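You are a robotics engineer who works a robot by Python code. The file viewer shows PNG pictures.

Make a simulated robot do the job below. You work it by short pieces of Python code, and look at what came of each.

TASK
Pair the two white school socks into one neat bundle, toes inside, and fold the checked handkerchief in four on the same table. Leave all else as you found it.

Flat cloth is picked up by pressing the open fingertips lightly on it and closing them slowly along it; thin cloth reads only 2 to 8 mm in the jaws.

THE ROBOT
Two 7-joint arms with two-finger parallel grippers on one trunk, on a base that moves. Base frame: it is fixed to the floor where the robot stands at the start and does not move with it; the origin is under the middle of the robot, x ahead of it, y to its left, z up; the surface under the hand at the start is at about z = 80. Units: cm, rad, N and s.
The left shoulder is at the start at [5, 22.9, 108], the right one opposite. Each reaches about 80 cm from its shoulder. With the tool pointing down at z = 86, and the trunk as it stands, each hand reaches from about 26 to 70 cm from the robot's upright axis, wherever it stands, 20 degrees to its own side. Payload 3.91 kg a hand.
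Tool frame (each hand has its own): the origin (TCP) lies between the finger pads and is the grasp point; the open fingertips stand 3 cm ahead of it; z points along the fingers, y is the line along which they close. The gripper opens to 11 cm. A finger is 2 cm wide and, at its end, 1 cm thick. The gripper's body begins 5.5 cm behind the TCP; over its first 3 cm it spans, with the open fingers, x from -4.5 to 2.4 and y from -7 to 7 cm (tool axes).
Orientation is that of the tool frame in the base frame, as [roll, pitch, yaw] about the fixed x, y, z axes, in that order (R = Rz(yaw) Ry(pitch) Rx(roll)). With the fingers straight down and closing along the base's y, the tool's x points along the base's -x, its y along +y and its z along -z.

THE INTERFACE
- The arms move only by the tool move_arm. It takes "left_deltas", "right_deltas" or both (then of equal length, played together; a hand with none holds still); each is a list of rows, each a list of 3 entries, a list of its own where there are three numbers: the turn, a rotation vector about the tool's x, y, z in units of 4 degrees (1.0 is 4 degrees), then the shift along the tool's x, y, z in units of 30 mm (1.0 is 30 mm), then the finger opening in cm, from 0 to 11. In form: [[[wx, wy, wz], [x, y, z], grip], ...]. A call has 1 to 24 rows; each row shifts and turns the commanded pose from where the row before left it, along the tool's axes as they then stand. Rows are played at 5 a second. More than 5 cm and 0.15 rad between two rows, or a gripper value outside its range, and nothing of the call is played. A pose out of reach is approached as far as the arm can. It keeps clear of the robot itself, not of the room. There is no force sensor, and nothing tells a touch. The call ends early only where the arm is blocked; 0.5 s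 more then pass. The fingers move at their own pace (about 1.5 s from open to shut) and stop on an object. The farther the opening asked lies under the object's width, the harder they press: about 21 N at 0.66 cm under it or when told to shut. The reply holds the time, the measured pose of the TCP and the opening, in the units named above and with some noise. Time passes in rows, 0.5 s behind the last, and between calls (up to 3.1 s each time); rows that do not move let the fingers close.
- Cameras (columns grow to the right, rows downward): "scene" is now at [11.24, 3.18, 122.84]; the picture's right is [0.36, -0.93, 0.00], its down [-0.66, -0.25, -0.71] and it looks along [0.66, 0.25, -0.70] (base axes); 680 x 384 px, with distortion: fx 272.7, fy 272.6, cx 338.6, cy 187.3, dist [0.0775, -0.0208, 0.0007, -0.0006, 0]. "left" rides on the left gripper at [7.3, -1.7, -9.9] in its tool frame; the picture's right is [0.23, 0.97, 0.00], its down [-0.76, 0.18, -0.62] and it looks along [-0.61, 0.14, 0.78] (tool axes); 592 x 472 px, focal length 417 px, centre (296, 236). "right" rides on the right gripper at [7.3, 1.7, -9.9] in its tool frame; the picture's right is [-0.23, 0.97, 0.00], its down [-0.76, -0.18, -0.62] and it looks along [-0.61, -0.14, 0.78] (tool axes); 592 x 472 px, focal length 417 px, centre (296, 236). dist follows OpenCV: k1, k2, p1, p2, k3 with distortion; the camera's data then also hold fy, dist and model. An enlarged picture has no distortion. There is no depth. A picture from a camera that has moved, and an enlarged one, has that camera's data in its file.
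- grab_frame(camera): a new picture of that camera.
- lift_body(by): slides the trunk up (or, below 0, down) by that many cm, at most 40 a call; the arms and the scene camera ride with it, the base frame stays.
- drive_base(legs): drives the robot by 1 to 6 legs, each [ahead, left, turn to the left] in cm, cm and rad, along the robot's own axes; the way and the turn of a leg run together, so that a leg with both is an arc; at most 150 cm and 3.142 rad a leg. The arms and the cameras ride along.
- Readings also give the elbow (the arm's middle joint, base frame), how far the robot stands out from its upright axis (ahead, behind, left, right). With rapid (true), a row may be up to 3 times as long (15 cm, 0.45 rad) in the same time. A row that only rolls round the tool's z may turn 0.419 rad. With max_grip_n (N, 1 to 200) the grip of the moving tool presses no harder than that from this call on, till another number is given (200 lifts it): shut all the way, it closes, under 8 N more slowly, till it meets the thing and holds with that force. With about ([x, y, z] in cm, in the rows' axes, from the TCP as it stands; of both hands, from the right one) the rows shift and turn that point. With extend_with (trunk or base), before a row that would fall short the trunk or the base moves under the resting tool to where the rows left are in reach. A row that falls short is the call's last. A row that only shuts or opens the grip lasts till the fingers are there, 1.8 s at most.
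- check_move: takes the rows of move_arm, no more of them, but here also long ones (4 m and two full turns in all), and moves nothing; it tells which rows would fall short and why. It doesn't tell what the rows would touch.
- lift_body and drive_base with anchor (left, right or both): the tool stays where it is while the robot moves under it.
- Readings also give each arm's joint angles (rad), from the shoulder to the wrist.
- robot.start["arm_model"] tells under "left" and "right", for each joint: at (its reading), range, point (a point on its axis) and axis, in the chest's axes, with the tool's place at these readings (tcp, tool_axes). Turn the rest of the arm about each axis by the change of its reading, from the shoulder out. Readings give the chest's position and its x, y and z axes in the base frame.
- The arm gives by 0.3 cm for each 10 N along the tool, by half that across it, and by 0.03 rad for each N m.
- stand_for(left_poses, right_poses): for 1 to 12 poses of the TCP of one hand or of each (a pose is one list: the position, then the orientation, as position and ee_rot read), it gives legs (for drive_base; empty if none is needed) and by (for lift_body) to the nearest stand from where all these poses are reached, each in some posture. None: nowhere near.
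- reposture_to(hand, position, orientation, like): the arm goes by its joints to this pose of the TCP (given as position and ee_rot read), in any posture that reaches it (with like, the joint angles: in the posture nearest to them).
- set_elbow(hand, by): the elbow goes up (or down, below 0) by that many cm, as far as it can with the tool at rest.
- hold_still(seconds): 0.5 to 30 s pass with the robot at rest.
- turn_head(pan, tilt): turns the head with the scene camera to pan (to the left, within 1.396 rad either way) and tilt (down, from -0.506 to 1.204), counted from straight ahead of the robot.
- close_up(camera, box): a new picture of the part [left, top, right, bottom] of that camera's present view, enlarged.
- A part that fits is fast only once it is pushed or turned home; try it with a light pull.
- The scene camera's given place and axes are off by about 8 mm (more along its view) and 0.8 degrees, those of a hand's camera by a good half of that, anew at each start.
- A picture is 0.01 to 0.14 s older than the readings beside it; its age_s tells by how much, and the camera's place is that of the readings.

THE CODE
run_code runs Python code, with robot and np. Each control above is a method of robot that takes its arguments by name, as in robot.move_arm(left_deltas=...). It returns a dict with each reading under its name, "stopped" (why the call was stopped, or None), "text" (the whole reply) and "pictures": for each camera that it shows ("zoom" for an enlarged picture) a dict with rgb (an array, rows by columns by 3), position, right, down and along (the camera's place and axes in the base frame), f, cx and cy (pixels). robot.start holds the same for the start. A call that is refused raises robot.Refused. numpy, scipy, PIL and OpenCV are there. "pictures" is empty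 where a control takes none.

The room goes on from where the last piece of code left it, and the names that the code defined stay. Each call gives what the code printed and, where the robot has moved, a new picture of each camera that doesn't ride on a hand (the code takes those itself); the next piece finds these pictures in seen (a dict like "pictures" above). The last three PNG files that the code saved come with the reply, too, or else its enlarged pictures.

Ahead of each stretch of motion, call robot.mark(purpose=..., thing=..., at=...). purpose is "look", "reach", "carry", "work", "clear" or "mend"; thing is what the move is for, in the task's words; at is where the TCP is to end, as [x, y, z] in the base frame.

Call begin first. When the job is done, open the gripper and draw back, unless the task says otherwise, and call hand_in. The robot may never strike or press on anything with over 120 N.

Request:
begin()

```text
The code runs in /workdir/runs/start0.
time: 0.0
left_position: [38.74, 36.86, 98.2]
left_ee_rot: [3.141, 0.001, -3.142]
left_finger_gap: 10.99
left_joint angles: [-0.351, 2.068, 0.374, 1.941, 2.002, -1.389, 0.511]
left_elbow: [12.18, 49.77, 121.67]
right_position: [41.37, 4.09, 95.78]
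right_ee_rot: [-3.141, 0.0, -3.139]
right_finger_gap: 10.99
right_joint angles: [1.524, 0.11, -1.302, 1.574, -1.618, 1.834, -1.689]
right_elbow: [36.07, -24.29, 107.18]
trunk travel left (down, up): [-30.0, 20.3]
robot x, y, heading: [-0.23, 0.01, 0.0]
stands out: [45.9, 29.5, 57.1, 30.2]
chest position: [0.08, 0.1, 107.93]
chest axes: [[1.0, 0.0, 0.0], [0.0, 1.0, 0.0], [0.0, 0.0, 1.0]]
head pan, tilt: [0.365, 0.78]
at 0 s; pictures: scene
```

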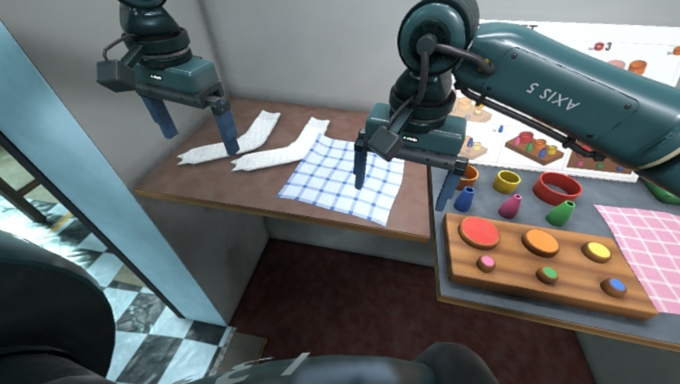

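```python
import numpy as np, cv2, json
from PIL import Image
print(robot.start.keys())
print(robot.start['arm_model'])
p=robot.start['pictures']['scene']
print({k:v for k,v in p.items() if k!='rgb'})
z=robot.close_up(camera='scene',box=[150,80,440,245])
Image.fromarray(z['pictures']['zoom']['rgb']).save('z0.png')
print({k:v for k,v in z['pictures']['zoom'].items() if k!='rgb'}, z['pictures']['zoom']['rgb'].shape)
for c in ['left','right']:
    r=robot.grab_frame(camera=c)
    Image.fromarray(r['pictures'][c]['rgb']).save(c+'0.png')
    print({k:v for k,v in r['pictures'][c].items() if k!='rgb'})
    globals()['P0'+c]=r['pictures'][c]
Z0=z['pictures']['zoom']
```

```text
dict_keys(['stopped', 'text', 'time', 'left_position', 'left_ee_rot', 'left_finger_gap', 'left_joint angles', 'left_elbow', 'right_position', 'right_ee_rot', 'right_finger_gap', 'right_joint angles', 'right_elbow', 'trunk travel left (down, up)', 'robot x, y, heading', 'stands out', 'chest position', 'chest axes', 'head pan, tilt', 'pictures', 'arm_model'])
{'left': {'at': [-0.35168, 2.06891, 0.3742, 1.94116, 2.00172, -1.38946, 0.51156], 'range': [[-1.15192, 2.96706], [-0.40143, 2.56563], [-2.56563, 2.56563], [0.03491, 2.51327], [-2.86234, 2.86234], [-2.00713, 2.00713], [-3.00197, 3.00197]], 'point': [[5.0, 16.46, 0.0], [5.0, 22.9, 0.0], [6.53, 31.07, 4.17], [12.07, 49.78, 13.87], [21.33, 46.68, 12.96], [38.84, 36.87, 9.28], [38.84, 36.87, 3.78]], 'axis': [[0.0, -1.0, 0.0], [0.9388, 0.0, -0.3444], [-0.1646, -0.8784, -0.4486], [0.0615, 0.4448, -0.8935], [-0.8582, 0.4807, 0.1803], [-0.4888, -0.8724, -0.0004], [-0.0003, -0.0003, 1.0]], 'slides': [False, False, False, False, False, False, False], 'tcp': [38.84, 36.88, -9.72], 'tool_axes': [[-1.0, -0.0008, -0.0003], [-0.0008, 1.0, 0.0003], [0.0003, 0.0003, -1.0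]]}, 'right': {'at': [1.52385, 0.10926, -1.30149, 1.57376, -1.61827, 1.83486, -1.68965], 'range': [[-1.15192, 2.96706], [-0.40143, 2.56563], [-2.56563, 2.56563], [0.03491, 2.51327], [-2.86234, 2.86234], [-2.00713, 2.00713], [-3.00197, 3.00197]], 'point': [[5.0, -16.46, 0.0], [5.0, -22.9, 0.0], [14.23, -23.91, -0.43], [36.02, -24.36, -0.93], [39.1, -15.37, 1.49], [41.44, 4.18, 6.81], [41.44, 4.18, 1.31]], 'axis': [[0.0, -1.0, 0.0], [-0.047, 0.0, -0.9989], [0.9929, -0.109, -0.0467], [0.0163, -0.2645, 0.9642], [0.1146, 0.9585, 0.261], [-0.9929, 0.1187, 0.0001], [-0.0001, 0.0, -1.0]], 'slides': [False, False, False, False, False, False, False], 'tcp': [41.44, 4.18, -12.19], 'tool_axes': [[-1.0, 0.0001, 0.0001], [0.0001, 1.0, 0.0], [-0.0001, 0.0, -1.0]]}}
{'position': array([ 11.24,   3.18, 122.84]), 'right': array([ 0.3571, -0.9341,  0.    ]), 'down': array([-0.6573, -0.2513, -0.7105]), 'along': array([ 0.6636,  0.2537, -0.7037]), 'f': 272.7, 'cx': 338.6, 'cy': 187.3, 'fy': 272.6, 'dist': array([ 0.0775, -0.0208,  0.0007, -0.0006,  0.    ]), 'model': 'radial', 'age_s': 0.109}
{'position': array([ 11.24,   3.18, 122.84]), 'right': array([ 0.3571, -0.9341,  0.    ]), 'down': array([-0.6573, -0.2513, -0.7105]), 'along': array([ 0.6636,  0.2537, -0.7037]), 'f': 642.6, 'cx': 436.8, 'cy': 249.7, 'age_s': 0.109} (385, 680, 3)
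{'position': array([ 31.59,  35.16, 108.14]), 'right': array([-2.282e-01,  9.737e-01, -6.000e-04]), 'down': array([0.7617, 0.1789, 0.6227]), 'along': array([ 0.6064,  0.1418, -0.7824]), 'f': 417.4, 'cx': 296.0, 'cy': 236.0, 'age_s': 0.088}
{'position': array([ 34.23,   5.94, 105.74]), 'right': array([2.284e-01, 9.736e-01, 3.000e-04]), 'down': array([ 0.7609, -0.1787,  0.6237]), 'along': array([ 0.6073, -0.1422, -0.7816]), 'f': 417.4, 'cx': 296.0, 'cy': 236.0, 'age_s': 0.087}
at 0 s; pictures: z0.png, left0.png, right0.png
```

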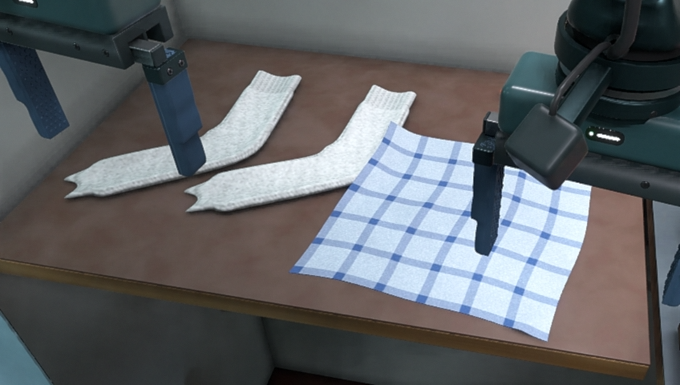

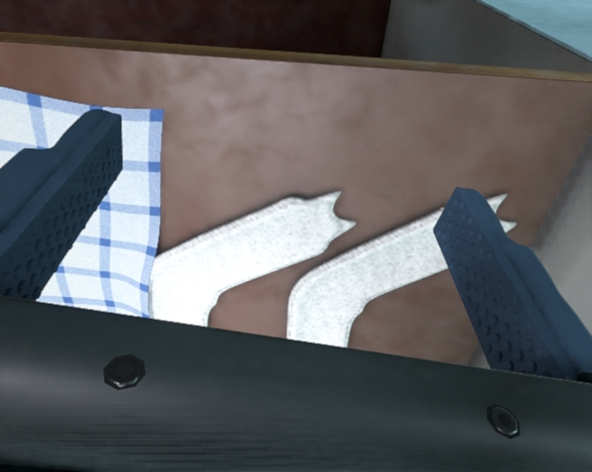

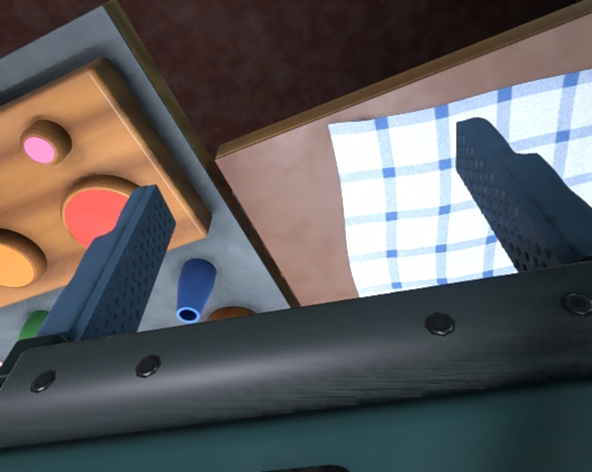

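```python
def zoom(cam,box,name):
    z=robot.close_up(camera=cam,box=box)['pictures']['zoom']
    Image.fromarray(z['rgb']).save(name); return z
Za=zoom('scene',[165,100,335,190],'za.png')
Zb=zoom('scene',[270,105,430,235],'zb.png')
Zc=zoom('left',[130,150,560,370],'zc.png')
print(Za['rgb'].shape,Zb['rgb'].shape,Zc['rgb'].shape)
```

```text
(385, 680, 3) (385, 680, 3) (472, 592, 3)
at 0 s; pictures: za.png, zb.png, zc.png
```

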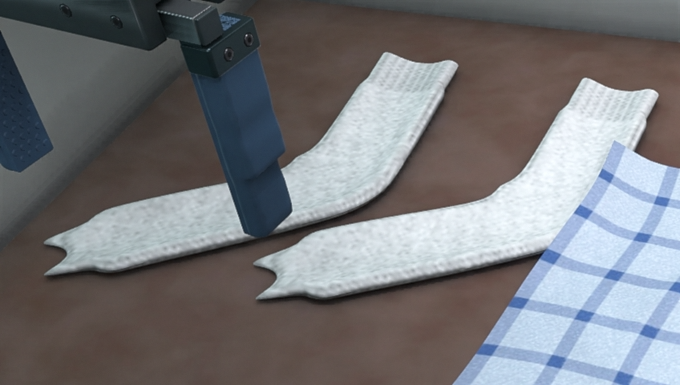

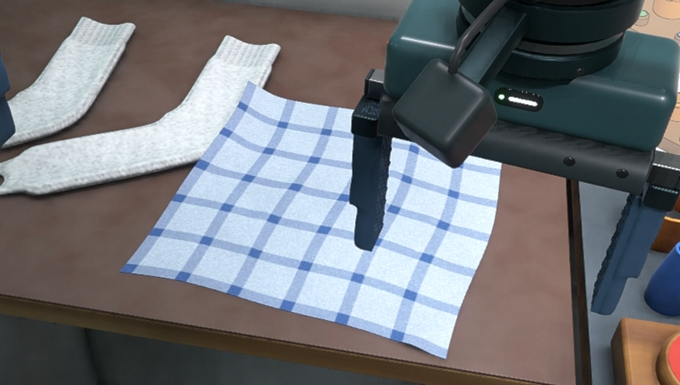

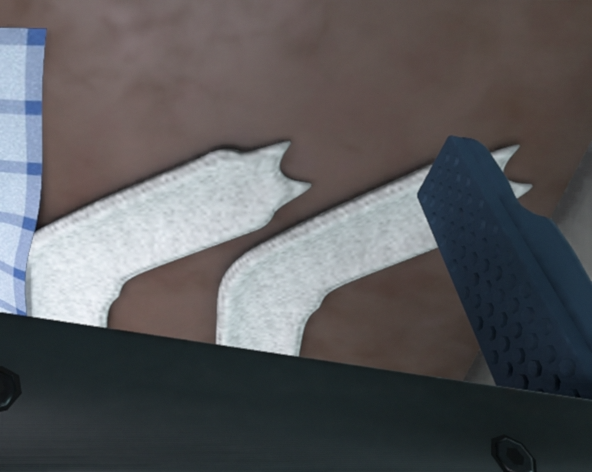

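```python
def ray(p,u,v):
    if 'dist' in p and p.get('dist') is not None and np.any(p['dist']):
        K=np.array([[p['f'],0,p['cx']],[0,p.get('fy',p['f']),p['cy']],[0,0,1]])
        x,y=cv2.undistortPoints(np.array([[[u,v]]],float),K,np.array(p['dist'],float))[0,0]
    else:
        x=(u-p['cx'])/p['f']; y=(v-p['cy'])/p['f']
    d=x*np.array(p['right'])+y*np.array(p['down'])+np.array(p['along'])
    return np.array(p['position'],float),d/np.linalg.norm(d)
def onz(p,u,v,z=80.):
    o,d=ray(p,u,v); return o+d*(z-o[2])/d[2]
def proj(p,X):
    X=np.asarray(X,float); D=X-np.array(p['position'])
    a=D@np.array(p['along']); x=D@np.array(p['right'])/a; y=D@np.array(p['down'])/a
    if 'dist' in p and p.get('dist') is not None:
        k1,k2,p1,p2,k3=p['dist']; r2=x*x+y*y; s=1+k1*r2+k2*r2**2+k3*r2**3
        x,y=x*s+2*p1*x*y+p2*(r2+2*x*x), y*s+p1*(r2+2*y*y)+2*p2*x*y
    return np.stack([p['f']*x+p['cx'],p.get('fy',p['f'])*y+p['cy']],-1)
def tri(*obs):
    A=np.zeros((3,3));b=np.zeros(3);R=[]
    for p,u,v in obs:
        o,d=ray(p,u,v);M=np.eye(3)-np.outer(d,d);A+=M;b+=M@o;R.append((o,M))
    X=np.linalg.solve(A,b); return X,[float(np.linalg.norm(M@(X-o))) for o,M in R]
def top(p,name=None,xr=(28,82),yr=(-5,70),z=80.,s=12,grid=5):
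    # rows: x decreasing downward; columns: y decreasing rightward
    xs=np.arange(xr[1],xr[0],-1/s); ys=np.arange(yr[1],yr[0],-1/s)
    Y,X=np.meshgrid(ys,xs); W=np.stack([X,Y,np.full_like(X,z)],-1)
    uv=proj(p,W).astype(np.float32)
    im=cv2.remap(np.ascontiguousarray(p['rgb']),uv[...,0],uv[...,1],cv2.INTER_CUBIC)
    if grid:
        ov=im.copy()
        for x in np.arange(np.ceil(xr[0]/grid)*grid,xr[1],grid):
            r=int(round((xr[1]-x)*s)); cv2.line(ov,(0,r),(im.shape[1],r),(255,255,0),1)
        for y in np.arange(np.ceil(yr[0]/grid)*grid,yr[1],grid):
            c=int(round((yr[1]-y)*s)); cv2.line(ov,(c,0),(c,im.shape[0]),(255,255,0),1)
        im=cv2.addWeighted(ov,0.3,im,0.7,0)
        for x in np.arange(np.ceil(xr[0]/grid)*grid,xr[1],grid):
            r=int(round((xr[1]-x)*s)); cv2.putText(im,'%g'%x,(2,r-2),0,0.4,(255,255,0),1)
        for y in np.arange(np.ceil(yr[0]/grid)*grid,yr[1],grid):
            c=int(round((yr[1]-y)*s)); cv2.putText(im,'%g'%y,(c+2,10),0,0.4,(255,255,0),1)
    if name: Image.fromarray(im).save(name)
    return im
S0=robot.start['pictures']['scene']
print('hk near-left',tri((Zb,121,271),(P0left,163,109)))
print('hk near-right',tri((Zb,447,358),(P0right,329,123)))
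print('toe1',tri((Za,257,299),(P0left,341,191)))
print('toe1b',tri((Za,253,263),(P0left,357,223)))
print('toe2',tri((Za,45,275),(P0left,508,193)))
print('toe2b',tri((Za,43,242),(P0left,517,223)))
print('table corner',tri((Z0,651,367),(P0right,216,159)))
top(Z0,'t0.png');top(P0left,'t1.png');top(P0right,'t2.png');
```

```text
hk near-left (array([43.44585309, 29.20885063, 81.5312778 ]), [0.3767458582871136, 0.3767458582871285])
hk near-right (array([45.94167258,  5.86608015, 78.91406056]), [0.4167324322100156, 0.4167324322100231])
toe1 (array([46.47206658, 42.24094838, 82.03752293]), [0.42938886635060347, 0.42938886635061396])
toe1b (array([48.82787131, 44.2098145 , 82.23965744]), [0.43652607943720695, 0.43652607943719396])
toe2 (array([43.86869751, 54.4450334 , 82.00760153]), [0.48516723452348304, 0.48516723452347804])
toe2b (array([45.89483854, 56.25402802, 82.4193227 ]), [0.5327889035887459, 0.5327889035887522])
table corner (array([46.74416611, -2.64057212, 78.62122694]), [0.40701791265174275, 0.4070179126517518])
at 0 s; pictures: t0.png, t1.png, t2.png
```

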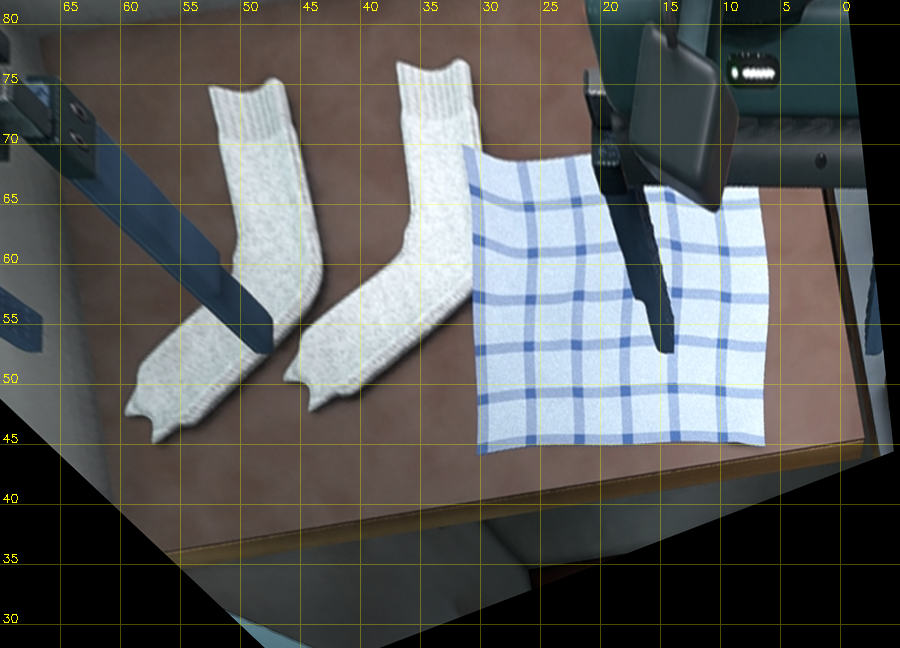

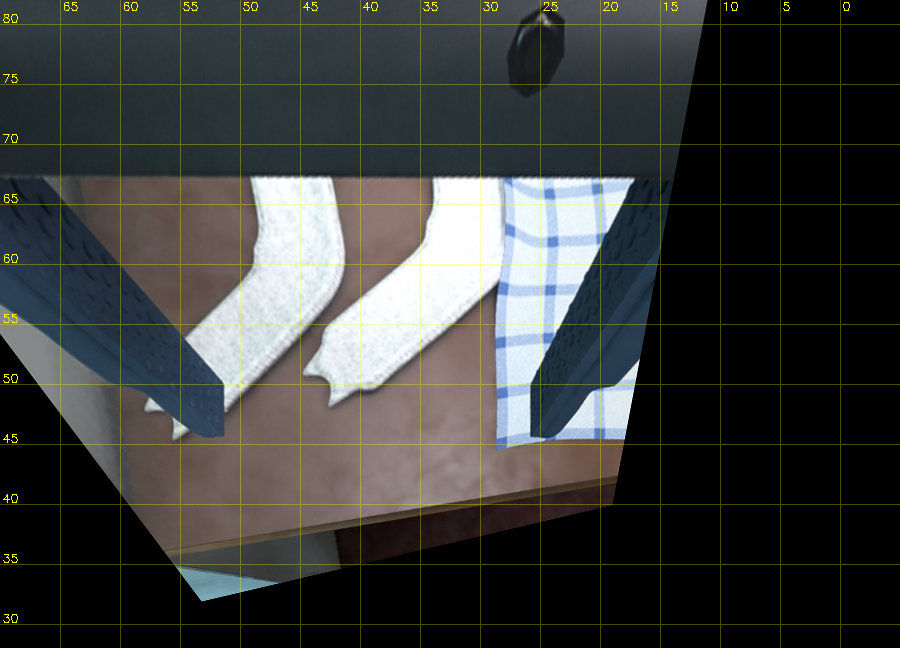

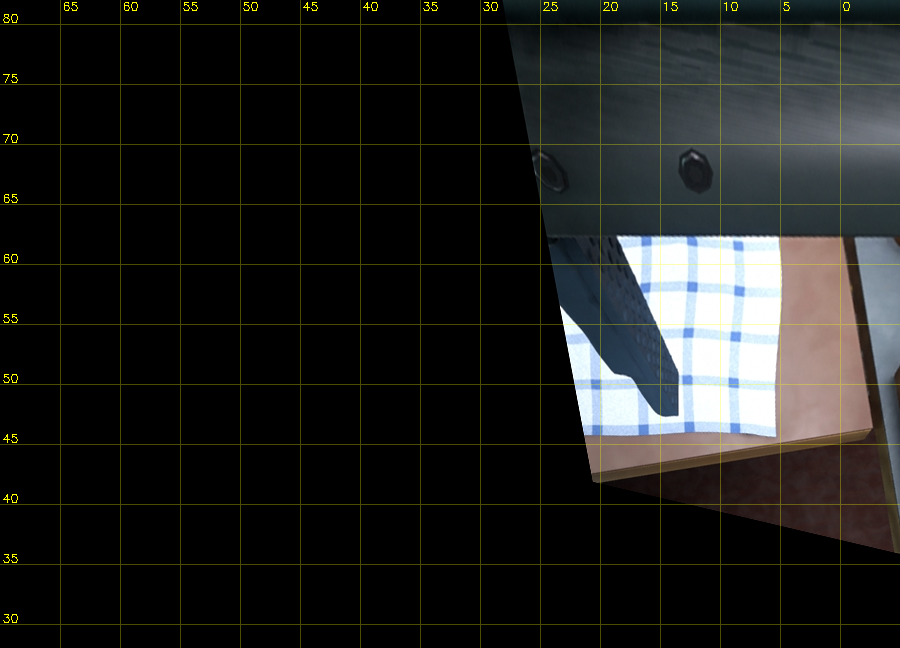

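```python
from scipy.spatial.transform import Rotation as Rot
def Rm(e): return Rot.from_euler('xyz',e).as_matrix()
st=robot.start
for nm,(u,v) in dict(corner=(270,238),frame1=(226,326),frame2=(183,318),fl2=(232,322)).items():
    print(nm,onz(S0,u,v,0).round(1))
for nm,(u,v) in dict(tl=(135,191),tbl=(228,97),tr=(430,238)).items():
    print(nm,onz(S0,u,v,80).round(1))
Zl=zoom('scene',[130,70,260,170],'zl.png')
Zr=zoom('scene',[340,120,480,220],'zr.png')
for h,Z,n in (('left',Zl,'zl.png'),('right',Zr,'zr.png')):
    P=np.array(st[h+'_position']);R=Rm(st[h+'_ee_rot'])
    im=Z['rgb'].copy()
    for sy in (-1,1):
        for dx in (-1,1):
            for dy in (5.5,6.5):
                uv=proj(Z,P+R@np.array([dx,sy*dy,3.0])); cv2.circle(im,tuple(int(round(a)) for a in uv),2,(255,0,0),-1)
    Image.fromarray(im).save(n)
ims=[]
for h,Z in (('left',P0left),('right',P0right)):
    P=np.array(st[h+'_position']);R=Rm(st[h+'_ee_rot'])
    im=Z['rgb'].copy()
    for sy in (-1,1):
        for dx in (-1,0,1):
            for dy in (5.5,6.5):
                uv=proj(Z,P+R@np.array([dx,sy*dy,3.0])); cv2.circle(im,tuple(int(round(a)) for a in uv),2,(255,0,0),-1)
    ims.append(im)
Image.fromarray(np.hstack(ims)).save('hh.png')
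```

```text
corner [77.9 68.   0. ]
frame1 [34.  61.9  0. ]
frame2 [30.6 80.7  0. ]
fl2 [36.1 60.5  0. ]
tl [35.2 58.7 80. ]
tbl [77.9 67.3 80. ]
tr [45.2 -2.1 80. ]
at 0 s; pictures: zl.png, zr.png, hh.png
```

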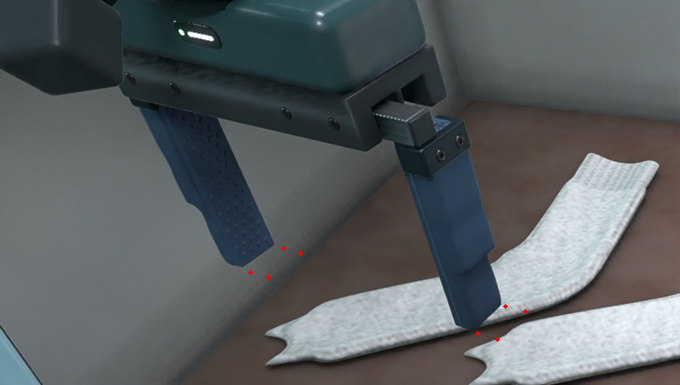

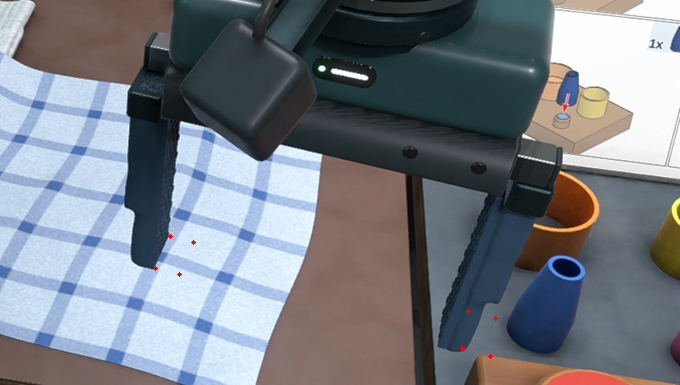

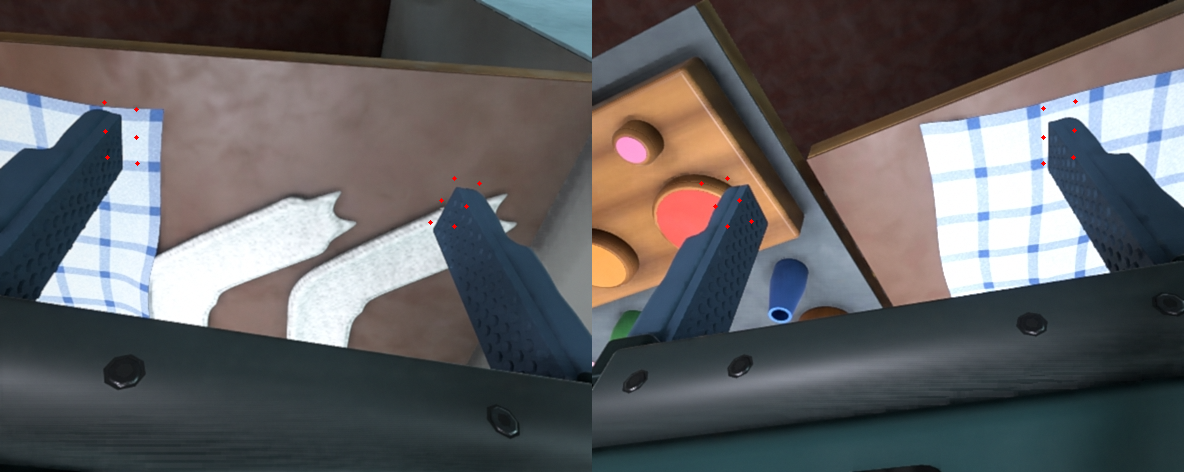

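```python
def crop(p,box,k,name=None):
    l,t,r,b=box
    im=cv2.resize(p['rgb'][t:b,l:r],None,fx=k,fy=k,interpolation=cv2.INTER_CUBIC)
    if name: Image.fromarray(im).save(name)
    return im
def gam(im,g=0.6): return (255*(im/255.)**g).astype(np.uint8)
a=np.hstack([crop(P0left,(70,95,170,195),4),crop(P0left,(410,165,510,265),4)])
b=np.hstack([crop(P0right,(105,165,205,265),4),crop(P0right,(430,100,530,200),4)])
Image.fromarray(gam(np.vstack([a,b]))).save('hh.png')
Zf=[zoom('scene',bx,'tmp.png') for bx in ([145,110,205,144],[205,128,265,162],[330,162,390,196],[412,184,472,218])]
Image.fromarray(gam(np.vstack([np.hstack([Zf[0]['rgb'],Zf[1]['rgb']]),np.hstack([Zf[2]['rgb'],Zf[3]['rgb']])]))).save('zf.png')
print([(z['f'],z['cx'],z['cy']) for z in Zf])
```

```text
[(3113.2, 2154.2, 864.1), (3091.4, 1496.9, 667.0), (3091.4, 97.9, 286.6), (3105.9, -823.0, 37.0)]
at 0 s; pictures: hh.png, tmp.png, zf.png
```

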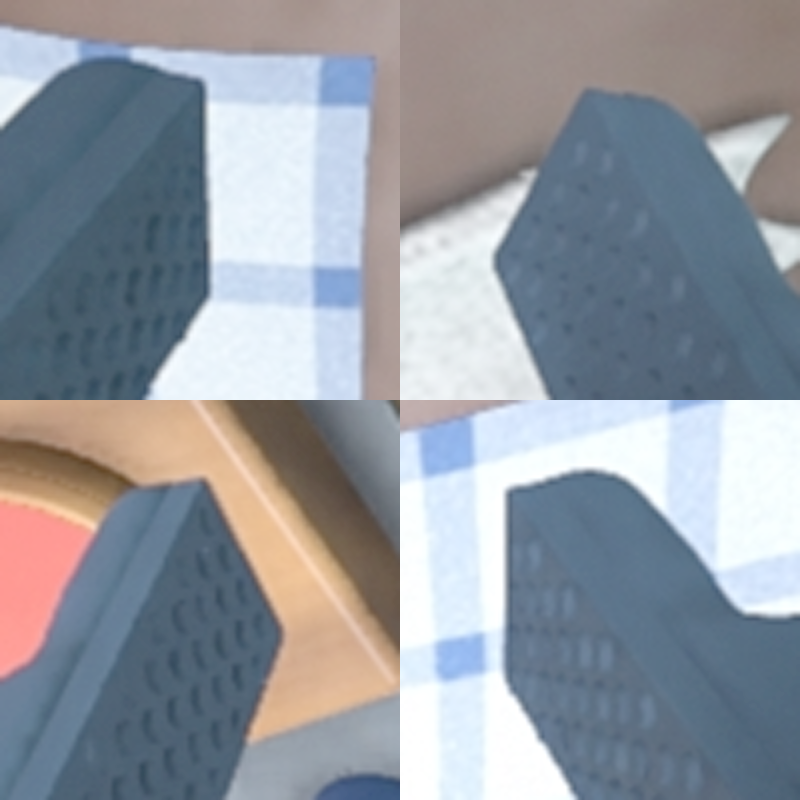

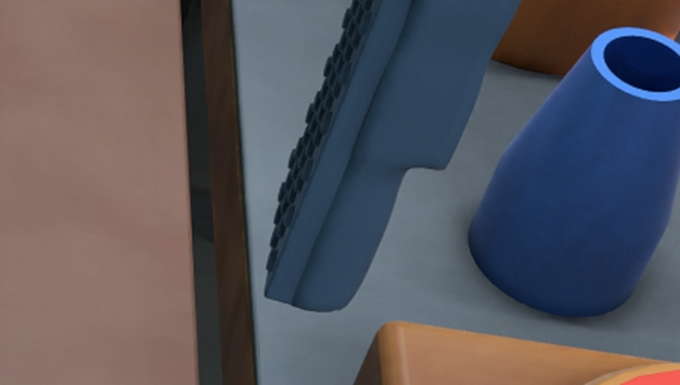

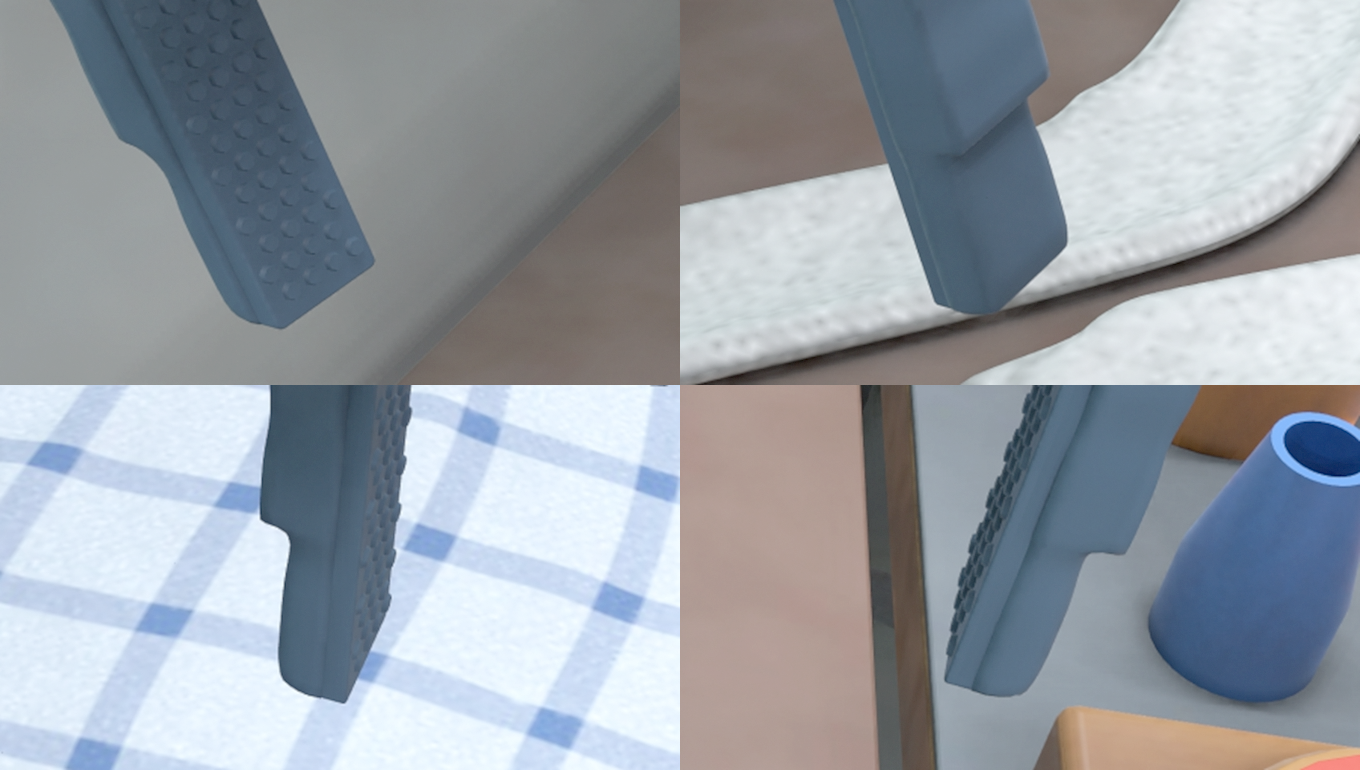

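```python
from scipy.optimize import least_squares
CAL={'scene':np.zeros(6),'left':np.zeros(6),'right':np.zeros(6)}
def cor(p,cam,c=None):
    c=CAL[cam] if c is None else c
    A=np.stack([p['right'],p['down'],p['along']],1).astype(float)
    q=dict(p); q['position']=np.array(p['position'])+A@c[:3]
    A2=A@Rot.from_rotvec(c[3:]).as_matrix()
    q['right'],q['down'],q['along']=A2.T
    return q
def squares(p,minA=8):
    im=p['rgb'].astype(float); r,g,b=im[...,0],im[...,1],im[...,2]
    return im
def refine(p,u,v,w=6):
    im=cv2.GaussianBlur(p['rgb'],(0,0),0.8).astype(float)
    for _ in range(3):
        u0,v0=int(round(u)),int(round(v)); s=im[v0-w:v0+w+1,u0-w:u0+w+1,0]
        m=np.clip((s.min()+0.35*(s.max()-s.min()))-s,0,None)
        yy,xx=np.mgrid[-w:w+1,-w:w+1]; u=u0+(m*xx).sum()/m.sum(); v=v0+(m*yy).sum()/m.sum()
    return u,v
# fingertip corners: (picture, cam, hand, sx, sy, u, v)
FT=[(P0left,'left','left',1,-1,120.9,115.4),(P0left,'left','left',-1,-1,122.1,168.4),(P0left,'left','left',1,1,456.4,187.1),(P0left,'left','left',-1,1,433.1,229.6),
(P0right,'right','right',1,-1,155.9,184.4),(P0right,'right','right',-1,-1,175.4,223.6),(P0right,'right','right',1,1,456.1,122.1),(P0right,'right','right',-1,1,455.9,168.4),
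(Zf[0],'scene','left',1,1,281,329),(Zf[0],'scene','left',-1,1,375,262),(Zf[1],'scene','left',1,-1,256,304),(Zf[2],'scene','right',1,1,345,318),(Zf[2],'scene','right',-1,1,390,222),(Zf[3],'scene','right',1,-1,266,298)]
FT=[(p,c,np.array(st[h+'_position']),Rm(st[h+'_ee_rot']),11.0,sx,sy,u,v) for p,c,h,sx,sy,u,v in FT]
# table features: list of (height above table, sigma, [(pic,cam,u,v),...])
def sq(x,y,cams):
    o=[]
    for p,c,dx,dy in cams:
        uv=proj(p,[x+dx,y+dy,80]); o.append((p,c)+refine(p,*uv,w=7))
    return (0.15,0.15,o)
FE=[sq(53.3,25.8,[(Zb,'scene',0,0),(P0left,'left',.5,-1.6)]),sq(57.3,25.8,[(Zb,'scene',0,0),(P0left,'left',.6,-1.7)]),
 sq(49.6,9.9,[(Zb,'scene',0,0),(P0right,'right',.6,-1.0)]),sq(53.4,9.7,[(Zb,'scene',0,0),(P0right,'right',.6,-1.0)]),sq(57.3,9.4,[(Zb,'scene',0,0),(P0right,'right',.5,-1.0)]),
 sq(49.6,13.9,[(Zb,'scene',0,0),(P0right,'right',.7,-1.1)]),sq(49.4,21.8,[(Zb,'scene',0,0),(P0right,'right',.7,-1.5)]),
 (0.15,0.15,[(Zb,'scene',121,271),(P0left,'left',163.4,109)]),(0.15,0.2,[(Zb,'scene',447,358),(P0right,'right',329,123)]),
 (0.4,0.3,[(Za,'scene',257,299),(P0left,'left',341,191)]),(0.4,0.3,[(Za,'scene',253,263),(P0left,'left',357,223)]),
 (0.4,0.3,[(Za,'scene',45,275),(P0left,'left',508,193)]),(0.4,0.3,[(Za,'scene',43,242),(P0left,'left',517,223)])]
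def fit(verbose=True):
    X0=[onz(f[2][0][0],f[2][0][2],f[2][0][3],80) for f in FE]
    def res(x):
        C={'scene':x[:6],'left':x[6:12],'right':x[12:18]}; zt,a,g,tz=x[18:22]; r=[]
        r+=list(x[:3]/np.array([.5,.5,.9]))+list(x[3:6]/.011)
        for k in (6,12): r+=list(x[k:k+3]/np.array([.3,.3,.5]))+list(x[k+3:k+6]/.006)
        r+=[(zt-80)/.5,(a-1)/.1,(g-.1)/.15,(tz-3)/.15]
        for p,c,P,R,gap,sx,sy,u,v in FT:
            X=P+R@np.array([sx*a,sy*(gap/2+g),tz]); q=cor(p,c,C[c])
            r+=list((proj(q,X)-[u,v])/p['f']*np.linalg.norm(X-q['position'])/(0.08 if c=='scene' else 0.03))
        for i,(h,s,obs) in enumerate(FE):
            X=x[22+3*i:25+3*i]; r.append((X[2]-zt-h)/s)
            for p,c,u,v in obs:
                q=cor(p,c,C[c]); r+=list((proj(q,X)-[u,v])/p['f']*np.linalg.norm(X-q['position'])/0.08)
        return np.array(r)
    s=least_squares(res,np.r_[np.zeros(18),80,1,.1,3,np.ravel(X0)],loss='soft_l1')
    x=s.x; sd=np.sqrt(np.diag(np.linalg.inv(s.jac.T@s.jac)))
    CAL.update(scene=x[:6],left=x[6:12],right=x[12:18])
    if verbose:
        print({k:v.round(4) for k,v in CAL.items()}); print('zt,a,g,tz',x[18:22].round(2),sd[18:22].round(2),'rms',np.sqrt(np.mean(s.fun**2)),np.abs(s.fun).max())
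        print(x[22:].reshape(-1,3).round(2))
    return x
x=fit()
top(cor(Z0,'scene'),'t0.png',z=x[18]+.3);top(cor(P0left,'left'),'t1.png',z=x[18]+.3);
```

```text
{'scene': array([ 0.3762,  0.1674, -0.1492,  0.0005,  0.0131, -0.0058]), 'left': array([ 1.675e-01, -2.798e-01,  5.209e-01,  1.900e-03,  3.000e-04,
       -1.200e-03]), 'right': array([-0.5769, -0.0047, -1.0769,  0.0029,  0.0069, -0.0037])}
zt,a,g,tz [79.83  0.95  0.09  2.95] [0.23 0.01 0.04 0.14] rms 0.6590900023809335 4.295800196334142
[[52.53 24.31 80.62]
 [57.29 24.6  79.99]
 [49.76  8.83 79.96]
 [53.74  8.68 79.97]
 [57.64  8.38 79.98]
 [49.99 12.81 79.96]
 [49.59 20.7  79.95]
 [44.35 29.   79.94]
 [45.13  5.17 80.02]
 [47.74 42.67 80.06]
 [50.37 44.86 80.07]
 [44.92 55.28 80.14]
 [47.28 57.52 80.21]]
at 0 s; pictures: t0.png, t1.png
```

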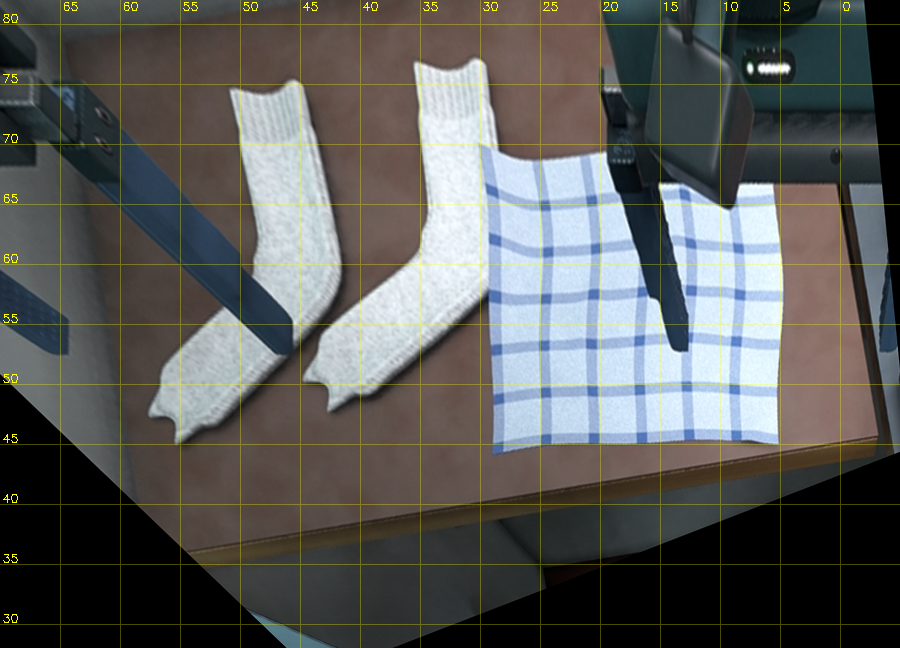

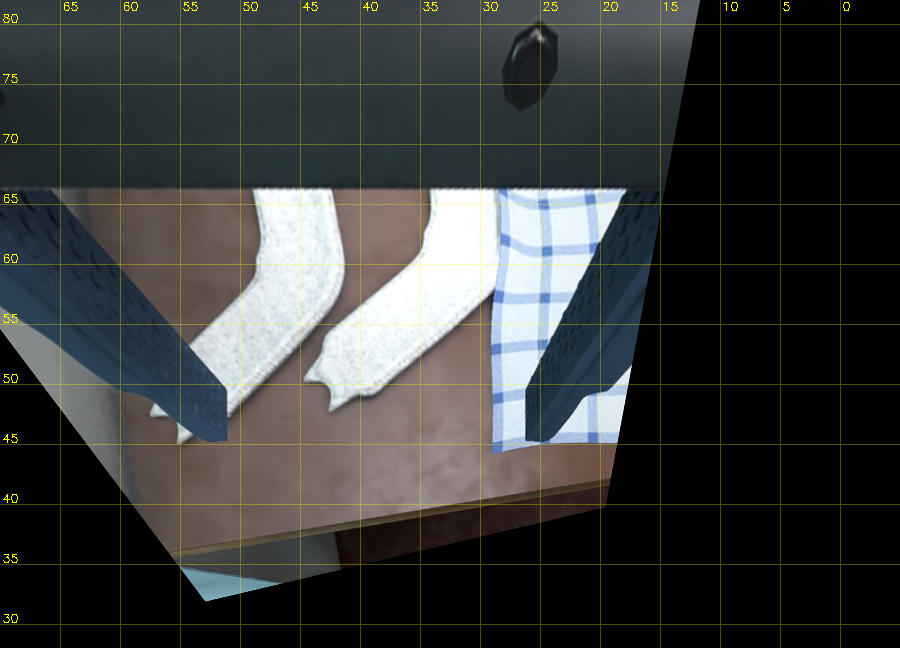

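```python
FE=FE[1:]; x=fit()
Zs=[zoom('scene',bx,'tmp.png') for bx in ([245,105,295,133],[295,112,345,140],[222,152,272,180],[270,142,320,170])]
Image.fromarray(np.vstack([np.hstack([Zs[0]['rgb'],Zs[1]['rgb']]),np.hstack([Zs[2]['rgb'],Zs[3]['rgb']])])).save('zf.png')
AM=robot.start['arm_model']
def fk(h,q):
    m=AM[h]; R=np.eye(3); t=np.zeros(3); pts=[]
    for i in range(7):
        a=np.array(m['axis'][i]);a=a/np.linalg.norm(a); p=np.array(m['point'][i])
        pts.append(R@p+t)
        Ri=Rot.from_rotvec(a*(q[i]-m['at'][i])).as_matrix()
        t=R@(p-Ri@p)+t; R=R@Ri
    return R@np.array(m['tcp'])+t, R@np.array(m['tool_axes']).T, np.array(pts)
for h in ('left','right'):
    P,R,pts=fk(h,np.zeros(7)); print(h,P.round(1),R.round(2),pts.round(1))
print(robot.start['text'])
```

```text
{'scene': array([ 3.484e-01,  1.503e-01, -1.660e-01,  3.000e-04,  1.370e-02,
       -6.100e-03]), 'left': array([ 0.1706, -0.2653,  0.5127,  0.0025,  0.    , -0.0007]), 'right': array([-0.5693, -0.0187, -1.0865,  0.0017,  0.0065, -0.0036])}
zt,a,g,tz [79.75  0.95  0.09  2.94] [0.23 0.01 0.04 0.15] rms 0.48701210466633205 2.172950219253424
[[57.31 24.59 79.96]
 [49.84  8.83 79.89]
 [53.83  8.68 79.9 ]
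 [57.74  8.38 79.9 ]
 [50.06 12.83 79.89]
 [49.66 20.73 79.88]
 [44.36 29.   79.9 ]
 [45.18  5.17 79.96]
 [47.75 42.68 80.04]
 [50.39 44.86 80.04]
 [44.95 55.32 80.09]
 [47.31 57.57 80.15]]
left [  5.   22.9 -80. ] [[-1.  0.  0.]
 [ 0.  1.  0.]
 [-0.  0. -1.]] [[  5.   16.5   0. ]
 [  5.   22.9   0. ]
 [  5.   22.9  -9.3]
 [  7.   22.9 -31. ]
 [  5.   22.9 -40.6]
 [  5.   22.9 -61. ]
 [  5.   22.9 -66.5]]
right [  5.  -22.9 -80. ] [[-1. -0. -0.]
 [-0.  1.  0.]
 [ 0.  0. -1.]] [[  5.  -16.5   0. ]
 [  5.  -22.9   0. ]
 [  5.  -22.9  -9.3]
 [  7.  -22.9 -31. ]
 [  5.  -22.9 -40.6]
 [  5.  -22.9 -61. ]
 [  5.  -22.9 -66.5]]
time: 0.0
left_position: [38.74, 36.86, 98.2]
left_ee_rot: [3.141, 0.001, -3.142]
left_finger_gap: 10.99
left_joint angles: [-0.351, 2.068, 0.374, 1.941, 2.002, -1.389, 0.511]
left_elbow: [12.18, 49.77, 121.67]
right_position: [41.37, 4.09, 95.78]
right_ee_rot: [-3.141, 0.0, -3.139]
right_finger_gap: 10.99
right_joint angles: [1.524, 0.11, -1.302, 1.574, -1.618, 1.834, -1.689]
right_elbow: [36.07, -24.29, 107.18]
trunk travel left (down, up): [-30.0, 20.3]
robot x, y, heading: [-0.23, 0.01, 0.0]
stands out: [45.9, 29.5, 57.1, 30.2]
chest position: [0.08, 0.1, 107.93]
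chest axes: [[1.0, 0.0, 0.0], [0.0, 1.0, 0.0], [0.0, 0.0, 1.0]]
head pan, tilt: [0.365, 0.78]
at 0 s; pictures: tmp.png, zf.png
```

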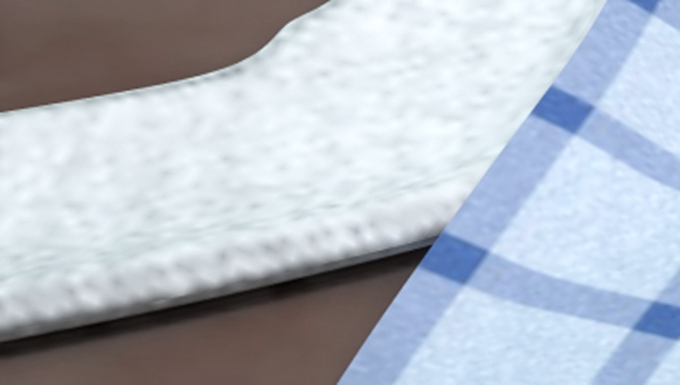

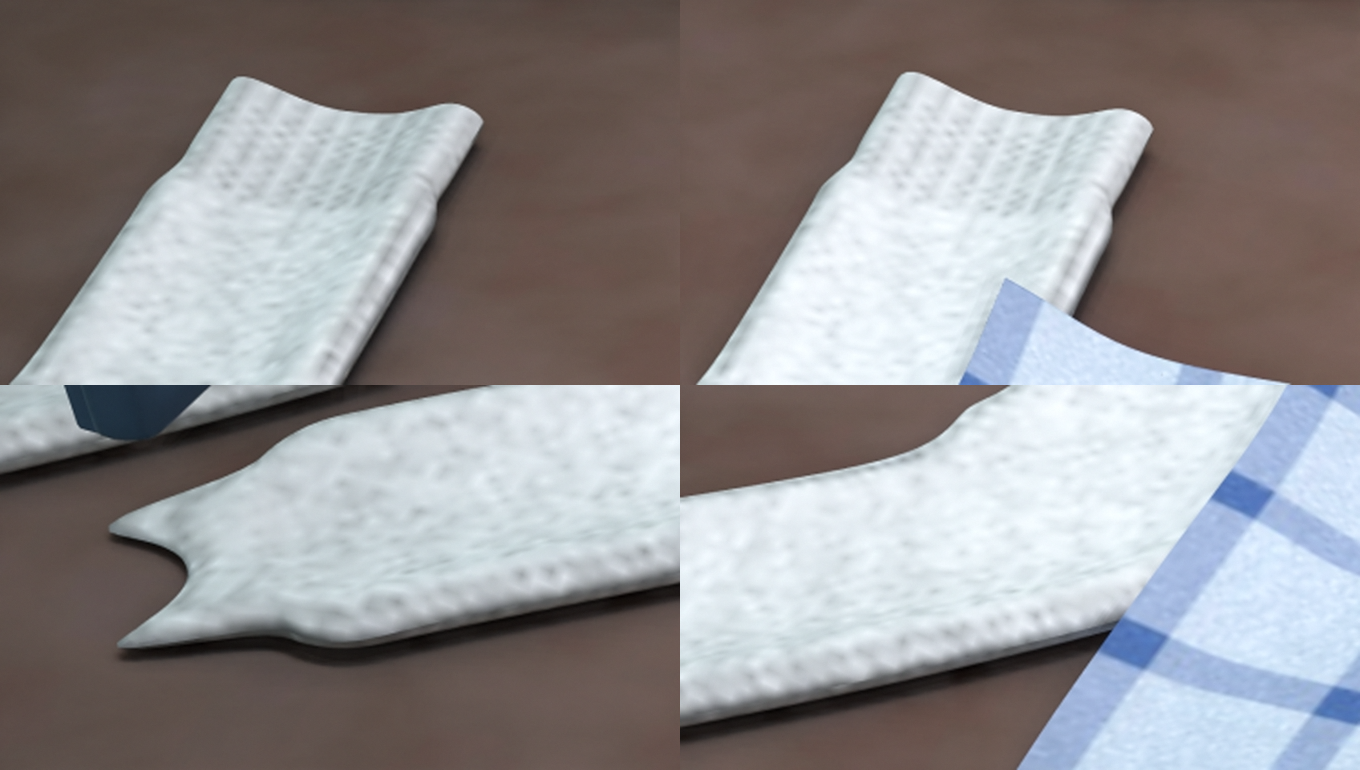

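```python
TH=np.radians(9.5); U=np.array([np.cos(TH),np.sin(TH),0]); V=np.array([-np.sin(TH),np.cos(TH),0])
ZT=79.85
def Rz(a): return Rot.from_euler('z',a,degrees=True).as_matrix()
R0=np.diag([-1.,1,-1])
def ori(psi,tilt=0,roll=0):
    # psi: yaw (closing axis at 90+psi); tilt>0: body leans to the camera side (180+psi); roll>0: body leans to the +y finger side
    return Rz(psi)@Rot.from_euler('y',-tilt,degrees=True).as_matrix()@Rot.from_euler('x',-roll,degrees=True).as_matrix()@R0
def tcp_for(tip,R): return np.array(tip,float)-3*R[:,2]
def ik(h,P,R,ch,q0,w=0.02):
    cp,cR=ch; Pl=cR.T@(P-cp); Rl=cR.T@R; rg=np.array(AM[h]['range'])
    def f(q):
        p,r,_=fk(h,q); return np.r_[p-Pl,30*Rot.from_matrix(r@Rl.T).as_rotvec(),w*(q-q0)]
    s=least_squares(f,np.clip(q0,rg[:,0]+.06,rg[:,1]-.06),bounds=(rg[:,0]+.05,rg[:,1]-.05),max_nfev=60)
    return s.x,np.linalg.norm(s.fun[:6])
def walld(p):
    u,v=p@U,p@V; du=max(42-u,0); dv=max(51-v,0)
    return np.hypot(du,dv) if (du>0 or dv>0) else -min(u-42,v-51)
def armclear(h,q,ch):
    _,_,pts=fk(h,q); W=pts@ch[1].T+ch[0]; e,w,s=W[3],W[5],W[1]
    return min(min(walld(e+(w-e)*t) for t in np.linspace(0,1,11)),min(walld(s+(e-s)*t) for t in np.linspace(0,1,6))),e
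def chest(u,v,hd,z): 
    p=u*U+v*V; p[2]=z; return p,Rz(hd+9.5)
poses={'left':[('pressA',(60,33.5,80.2),ori(67)),('footB',(50,53.1,80.1),ori(52,22)),('footB2',(48.3,43,81),ori(52,22)),('toe',(47.5,43.5,80),ori(-42,0))],
 'right':[('cuffB',(70.4,46.8,80.1),ori(99,20)),('cuffBb',(70.4,46.8,80.1),ori(-81,-20)),('cuffB2',(68.7,36.6,81),ori(99,20)),('toe',(47.5,43.5,80),ori(48,0))]}
for stand in [(22,14,20,123),(18,14,20,120),(20,8,25,120)]:
    ch=chest(*stand); print('stand',stand,ch[0].round(1))
    for h in poses:
        for n,tip,R in poses[h]:
            for q0 in ([np.array([.5,.2,0,1.3,1.5,-1.5,0]),np.array([.5,.2,0,1.3,0,-1.5,0]),np.array(st['left_joint angles'])] if h=='left' else [np.array(st['right_joint angles'])]):
                q,e=ik(h,tcp_for(tip,R),R,ch,q0); c,el=armclear(h,q,ch)
                print(' ',h,n,'err %.2f clear %.1f'%(e,c),q.round(2),el.round(0))
```

```text
stand (22, 14, 20, 123) [ 19.4  17.4 123. ]
  left pressA err 0.00 clear 15.0 [ 0.58 -0.19 -0.8   1.22  0.29 -1.76  1.49] [31. 42. 99.]
  left pressA err 0.00 clear 15.6 [ 0.57 -0.21 -0.77  1.22  0.26 -1.76  1.46] [31. 42. 98.]
  left pressA err 24.91 clear -0.7 [-1.1   2.52  0.74  2.15  1.58 -0.63  2.03] [ 25.  66. 133.]
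  left footB err 0.00 clear 7.6 [ 0.29  0.37 -0.71  1.84  0.13 -1.64  1.12] [16. 53. 95.]
  left footB err 0.00 clear 12.4 [ 0.08  0.01 -0.34  1.84 -0.21 -1.62  0.69] [16. 42. 92.]
  left footB err 12.18 clear -0.3 [-1.1   2.52  0.46  2.15  0.92 -0.69  2.15] [ 24.  67. 133.]
  left footB2 err 0.00 clear 17.3 [ 0.11  0.12 -0.74  1.94 -0.19 -1.78  1.09] [16. 44. 92.]
  left footB2 err 0.00 clear 20.9 [-0.05 -0.1  -0.54  1.94 -0.42 -1.69  0.81] [15. 36. 92.]
  left footB2 err 15.67 clear 1.9 [-1.1   2.52  0.57  2.33  0.92 -0.8   2.26] [ 25.  67. 133.]
  left toe err 0.00 clear 6.4 [ 0.5   0.39 -0.95  1.8   0.63 -1.77 -0.26] [21. 56. 98.]
  left toe err 0.00 clear 10.9 [ 0.28  0.18 -0.65  1.8   0.33 -1.9  -0.53] [19. 49. 94.]
  left toe err 13.84 clear -0.4 [-1.1   2.52  0.54  2.19  1.45 -0.61  0.17] [ 25.  67. 133.]
  right cuffB err 7.26 clear 25.9 [ 1.56  0.07 -2.41  1.24 -1.57  0.39 -2.95] [ 62.  15. 121.]
  right cuffBb err 0.00 clear 24.0 [ 1.05  0.07 -1.29  0.76 -1.89  1.06 -0.62] [ 59.  13. 108.]
  right cuffB2 err 4.25 clear 34.3 [ 1.68  0.26 -2.52  1.53 -1.63  0.3  -2.95] [ 65.   9. 125.]
  right toe err 0.00 clear 15.9 [ 1.11 -0.03 -1.72  1.36 -2.    1.36 -1.99] [ 58.  16. 109.]
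stand (18, 14, 20, 120) [ 15.4  16.8 120. ]
  left pressA err 0.00 clear 14.8 [ 0.76 -0.23 -0.84  1.05  0.42 -1.73  1.5 ] [31. 42. 99.]
  left pressA err 0.00 clear 12.6 [ 0.84 -0.17 -0.99  1.05  0.6  -1.68  1.59] [ 32.  45. 101.]
  left pressA err 25.25 clear 1.2 [-1.1   2.52  0.8   2.09  1.66 -0.67  1.96] [ 21.  66. 131.]
  left footB err 0.00 clear 6.6 [ 0.5   0.38 -0.82  1.76  0.26 -1.68  1.19] [17. 55. 95.]
  left footB err 0.00 clear 12.4 [ 0.22 -0.06 -0.31  1.76 -0.24 -1.69  0.65] [17. 41. 90.]
  left footB err 11.72 clear 0.6 [-1.1   2.52  0.55  2.08  1.06 -0.72  2.01] [ 21.  66. 130.]
  left footB2 err 0.00 clear 14.0 [ 0.39  0.19 -0.89  1.87  0.06 -1.86  1.27] [18. 49. 92.]
  left footB2 err 0.00 clear 20.8 [ 0.1  -0.16 -0.53  1.87 -0.4  -1.78  0.8 ] [15. 36. 90.]
  left footB2 err 15.03 clear 4.2 [-1.1   2.52  0.66  2.26  1.04 -0.82  2.15] [ 21.  66. 130.]
  left toe err 0.00 clear 6.8 [ 0.62  0.32 -0.94  1.71  0.7  -1.81 -0.27] [20. 55. 96.]
  left toe err 0.00 clear 11.0 [ 0.42  0.13 -0.64  1.71  0.37 -1.96 -0.53] [19. 48. 92.]
  left toe err 13.53 clear 1.5 [-1.1   2.52  0.63  2.12  1.57 -0.67  0.07] [ 21.  66. 130.]
  right cuffB err 9.35 clear 26.3 [ 1.61  0.1  -2.39  1.24 -1.57  0.4  -2.95] [ 59.  13. 120.]
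  right cuffBb err 0.00 clear 24.0 [ 1.17 -0.02 -1.29  0.49 -1.75  1.09 -0.8 ] [ 55.  16. 108.]
  right cuffB2 err 6.49 clear 34.5 [ 1.74  0.28 -2.52  1.53 -1.62  0.31 -2.95] [ 61.   8. 123.]
  right toe err 0.00 clear 15.9 [ 1.17  0.   -1.66  1.33 -1.94  1.4  -2.09] [ 55.  15. 108.]
stand (20, 8, 25, 120) [ 18.4  11.2 120. ]
  left pressA err 0.00 clear 18.0 [ 0.73 -0.17 -0.81  1.14  0.41 -1.76  1.39] [31. 39. 98.]
  left pressA err 0.00 clear 16.2 [ 0.78 -0.12 -0.92  1.14  0.54 -1.73  1.46] [31. 41. 99.]
  left pressA err 23.62 clear 4.9 [-1.1   2.52  0.78  2.08  1.66 -0.68  1.86] [ 20.  60. 130.]
  left footB err 0.00 clear 9.3 [ 0.47  0.39 -0.72  1.73  0.28 -1.62  1.01] [16. 50. 95.]
  left footB err 0.00 clear 12.4 [ 0.25 -0.01 -0.26  1.73 -0.15 -1.65  0.54] [18. 38. 90.]
  left footB err 10.65 clear 3.2 [-1.1   2.52  0.52  2.03  1.06 -0.66  1.9 ] [ 19.  61. 130.]
  left footB2 err 0.00 clear 16.0 [ 0.41  0.29 -0.87  1.9   0.15 -1.79  1.19] [16. 46. 93.]
  left footB2 err 0.00 clear 21.7 [ 0.12 -0.07 -0.49  1.9  -0.28 -1.76  0.71] [16. 33. 90.]
  left footB2 err 12.98 clear 7.1 [-1.1   2.52  0.62  2.23  1.   -0.78  2.07] [ 19.  61. 130.]
  left toe err 0.00 clear 9.3 [ 0.63  0.38 -0.91  1.7   0.73 -1.79 -0.42] [19. 51. 97.]
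  left toe err 0.00 clear 13.4 [ 0.42  0.17 -0.59  1.7   0.39 -1.95 -0.68] [19. 44. 93.]
  left toe err 12.15 clear 4.2 [-1.1   2.52  0.6   2.07  1.6  -0.66 -0.08] [ 19.  61. 130.]
  right cuffB err 8.28 clear 26.6 [ 1.55  0.1  -2.28  1.17 -1.57  0.5  -2.95] [ 62.  11. 118.]
  right cuffBb err 0.00 clear 24.0 [ 1.17 -0.04 -1.3   0.48 -1.78  1.06 -0.69] [ 57.  14. 108.]
  right cuffB2 err 4.97 clear 34.7 [ 1.7   0.29 -2.43  1.49 -1.57  0.4  -2.95] [ 65.   6. 122.]
  right toe err 0.00 clear 15.9 [ 1.17 -0.1  -1.65  1.18 -1.93  1.39 -2.06] [ 56.  15. 108.]
at 0 s; pictures: none, as the robot has not moved
```

```python
def pose6(tip,R): return list(map(float,np.r_[tcp_for(tip,R),Rot.from_matrix(R).as_euler('xyz')]))
r=robot.stand_for(left_poses=[pose6(t,R) for n,t,R in poses['left']],right_poses=[pose6((70.4,46.8,80.1),ori(-81,-20)),pose6((68.7,36.6,81),ori(-81,-20))])
print(r['text'])
chS=chest(21,14,20,122); print(chS[0])
ch0=(np.array([0.08,0.1,122.]),np.eye(3))
# left ready pose (after the drive): fingertips above the table's front, on the way to sock A
Rr=ori(62,8); Pr=np.array([49,39,100.])
qL,e=ik('left',Pr,Rr,chS,np.array([.3,.0,-.6,1.6,0,-1.7,1.2])); print(qL.round(2),e,armclear('left',qL,chS))
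p,R,pts=fk('left',qL); print('in chest',p.round(1),pts[3].round(1))
q0=np.array(st['left_joint angles'])
for t in np.linspace(0,1,11):
    q=q0+(qL-q0)*t; p,R,pts=fk('left',q); print(round(t,1),(p+ch0[0]).round(0),R[:,2].round(2),'wall',round(walld(p+ch0[0]),1),round(armclear('left',q,ch0)[0],1))
Rr2=ori(-60,-15); Pr2=np.array([64,12,104.])
qR,e=ik('right',Pr2,Rr2,chS,np.array([1.0,.1,-1.2,1.2,-1.8,1.2,-.6])); print(qR.round(2),e)
p,R,pts=fk('right',qR); print('in chest',p.round(1),pts[3].round(1))
```

```text
legs: [[22.5, 30.0, 0.0], [0.0, 0.0, 0.524]]
by: 0.0
[ 18.40133115  17.27399814 122.        ]
[ 1.14  0.33 -1.24  1.99  1.13 -1.96  2.07] 6.231507948394009e-05 (np.float64(-0.12984655450221538), array([ 31.37956805,  60.31319567, 110.06157407]))
in chest [ 37.3   3.8 -22. ] [ 32.5  31.1 -11.9]
0.0 [ 39.  37. 112.] [ 0. -0. -1.] wall 21.0 15.7
0.1 [ 37.  41. 110.] [-0.01 -0.05 -1.  ] wall 16.9 13.1
0.2 [ 35.  42. 106.] [-0.03 -0.11 -0.99] wall 15.3 11.5
0.3 [ 34.  41. 102.] [-0.07 -0.18 -0.98] wall 16.3 11.3
0.4 [35. 38. 99.] [-0.11 -0.24 -0.96] wall 19.5 12.6
0.5 [35. 33. 96.] [-0.15 -0.27 -0.95] wall 24.4 14.8
0.6 [36. 27. 95.] [-0.18 -0.27 -0.95] wall 30.3 16.9
0.7 [37. 21. 95.] [-0.18 -0.22 -0.96] wall 36.7 17.7
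0.8 [38. 15. 96.] [-0.14 -0.13 -0.98] wall 42.9 18.1
0.9 [38.  9. 98.] [-0.04 -0.03 -1.  ] wall 48.5 21.3
1.0 [ 37.   4. 100.] [ 0.12  0.07 -0.99] wall 53.5 26.1
[ 1.07  1.26 -0.99  2.12 -1.46  1.54 -0.76] 3.128321822528593e-05
in chest [ 37.1 -27.  -18. ] [ 15.2 -51.9  -4.3]
at 0 s; pictures: scene
```

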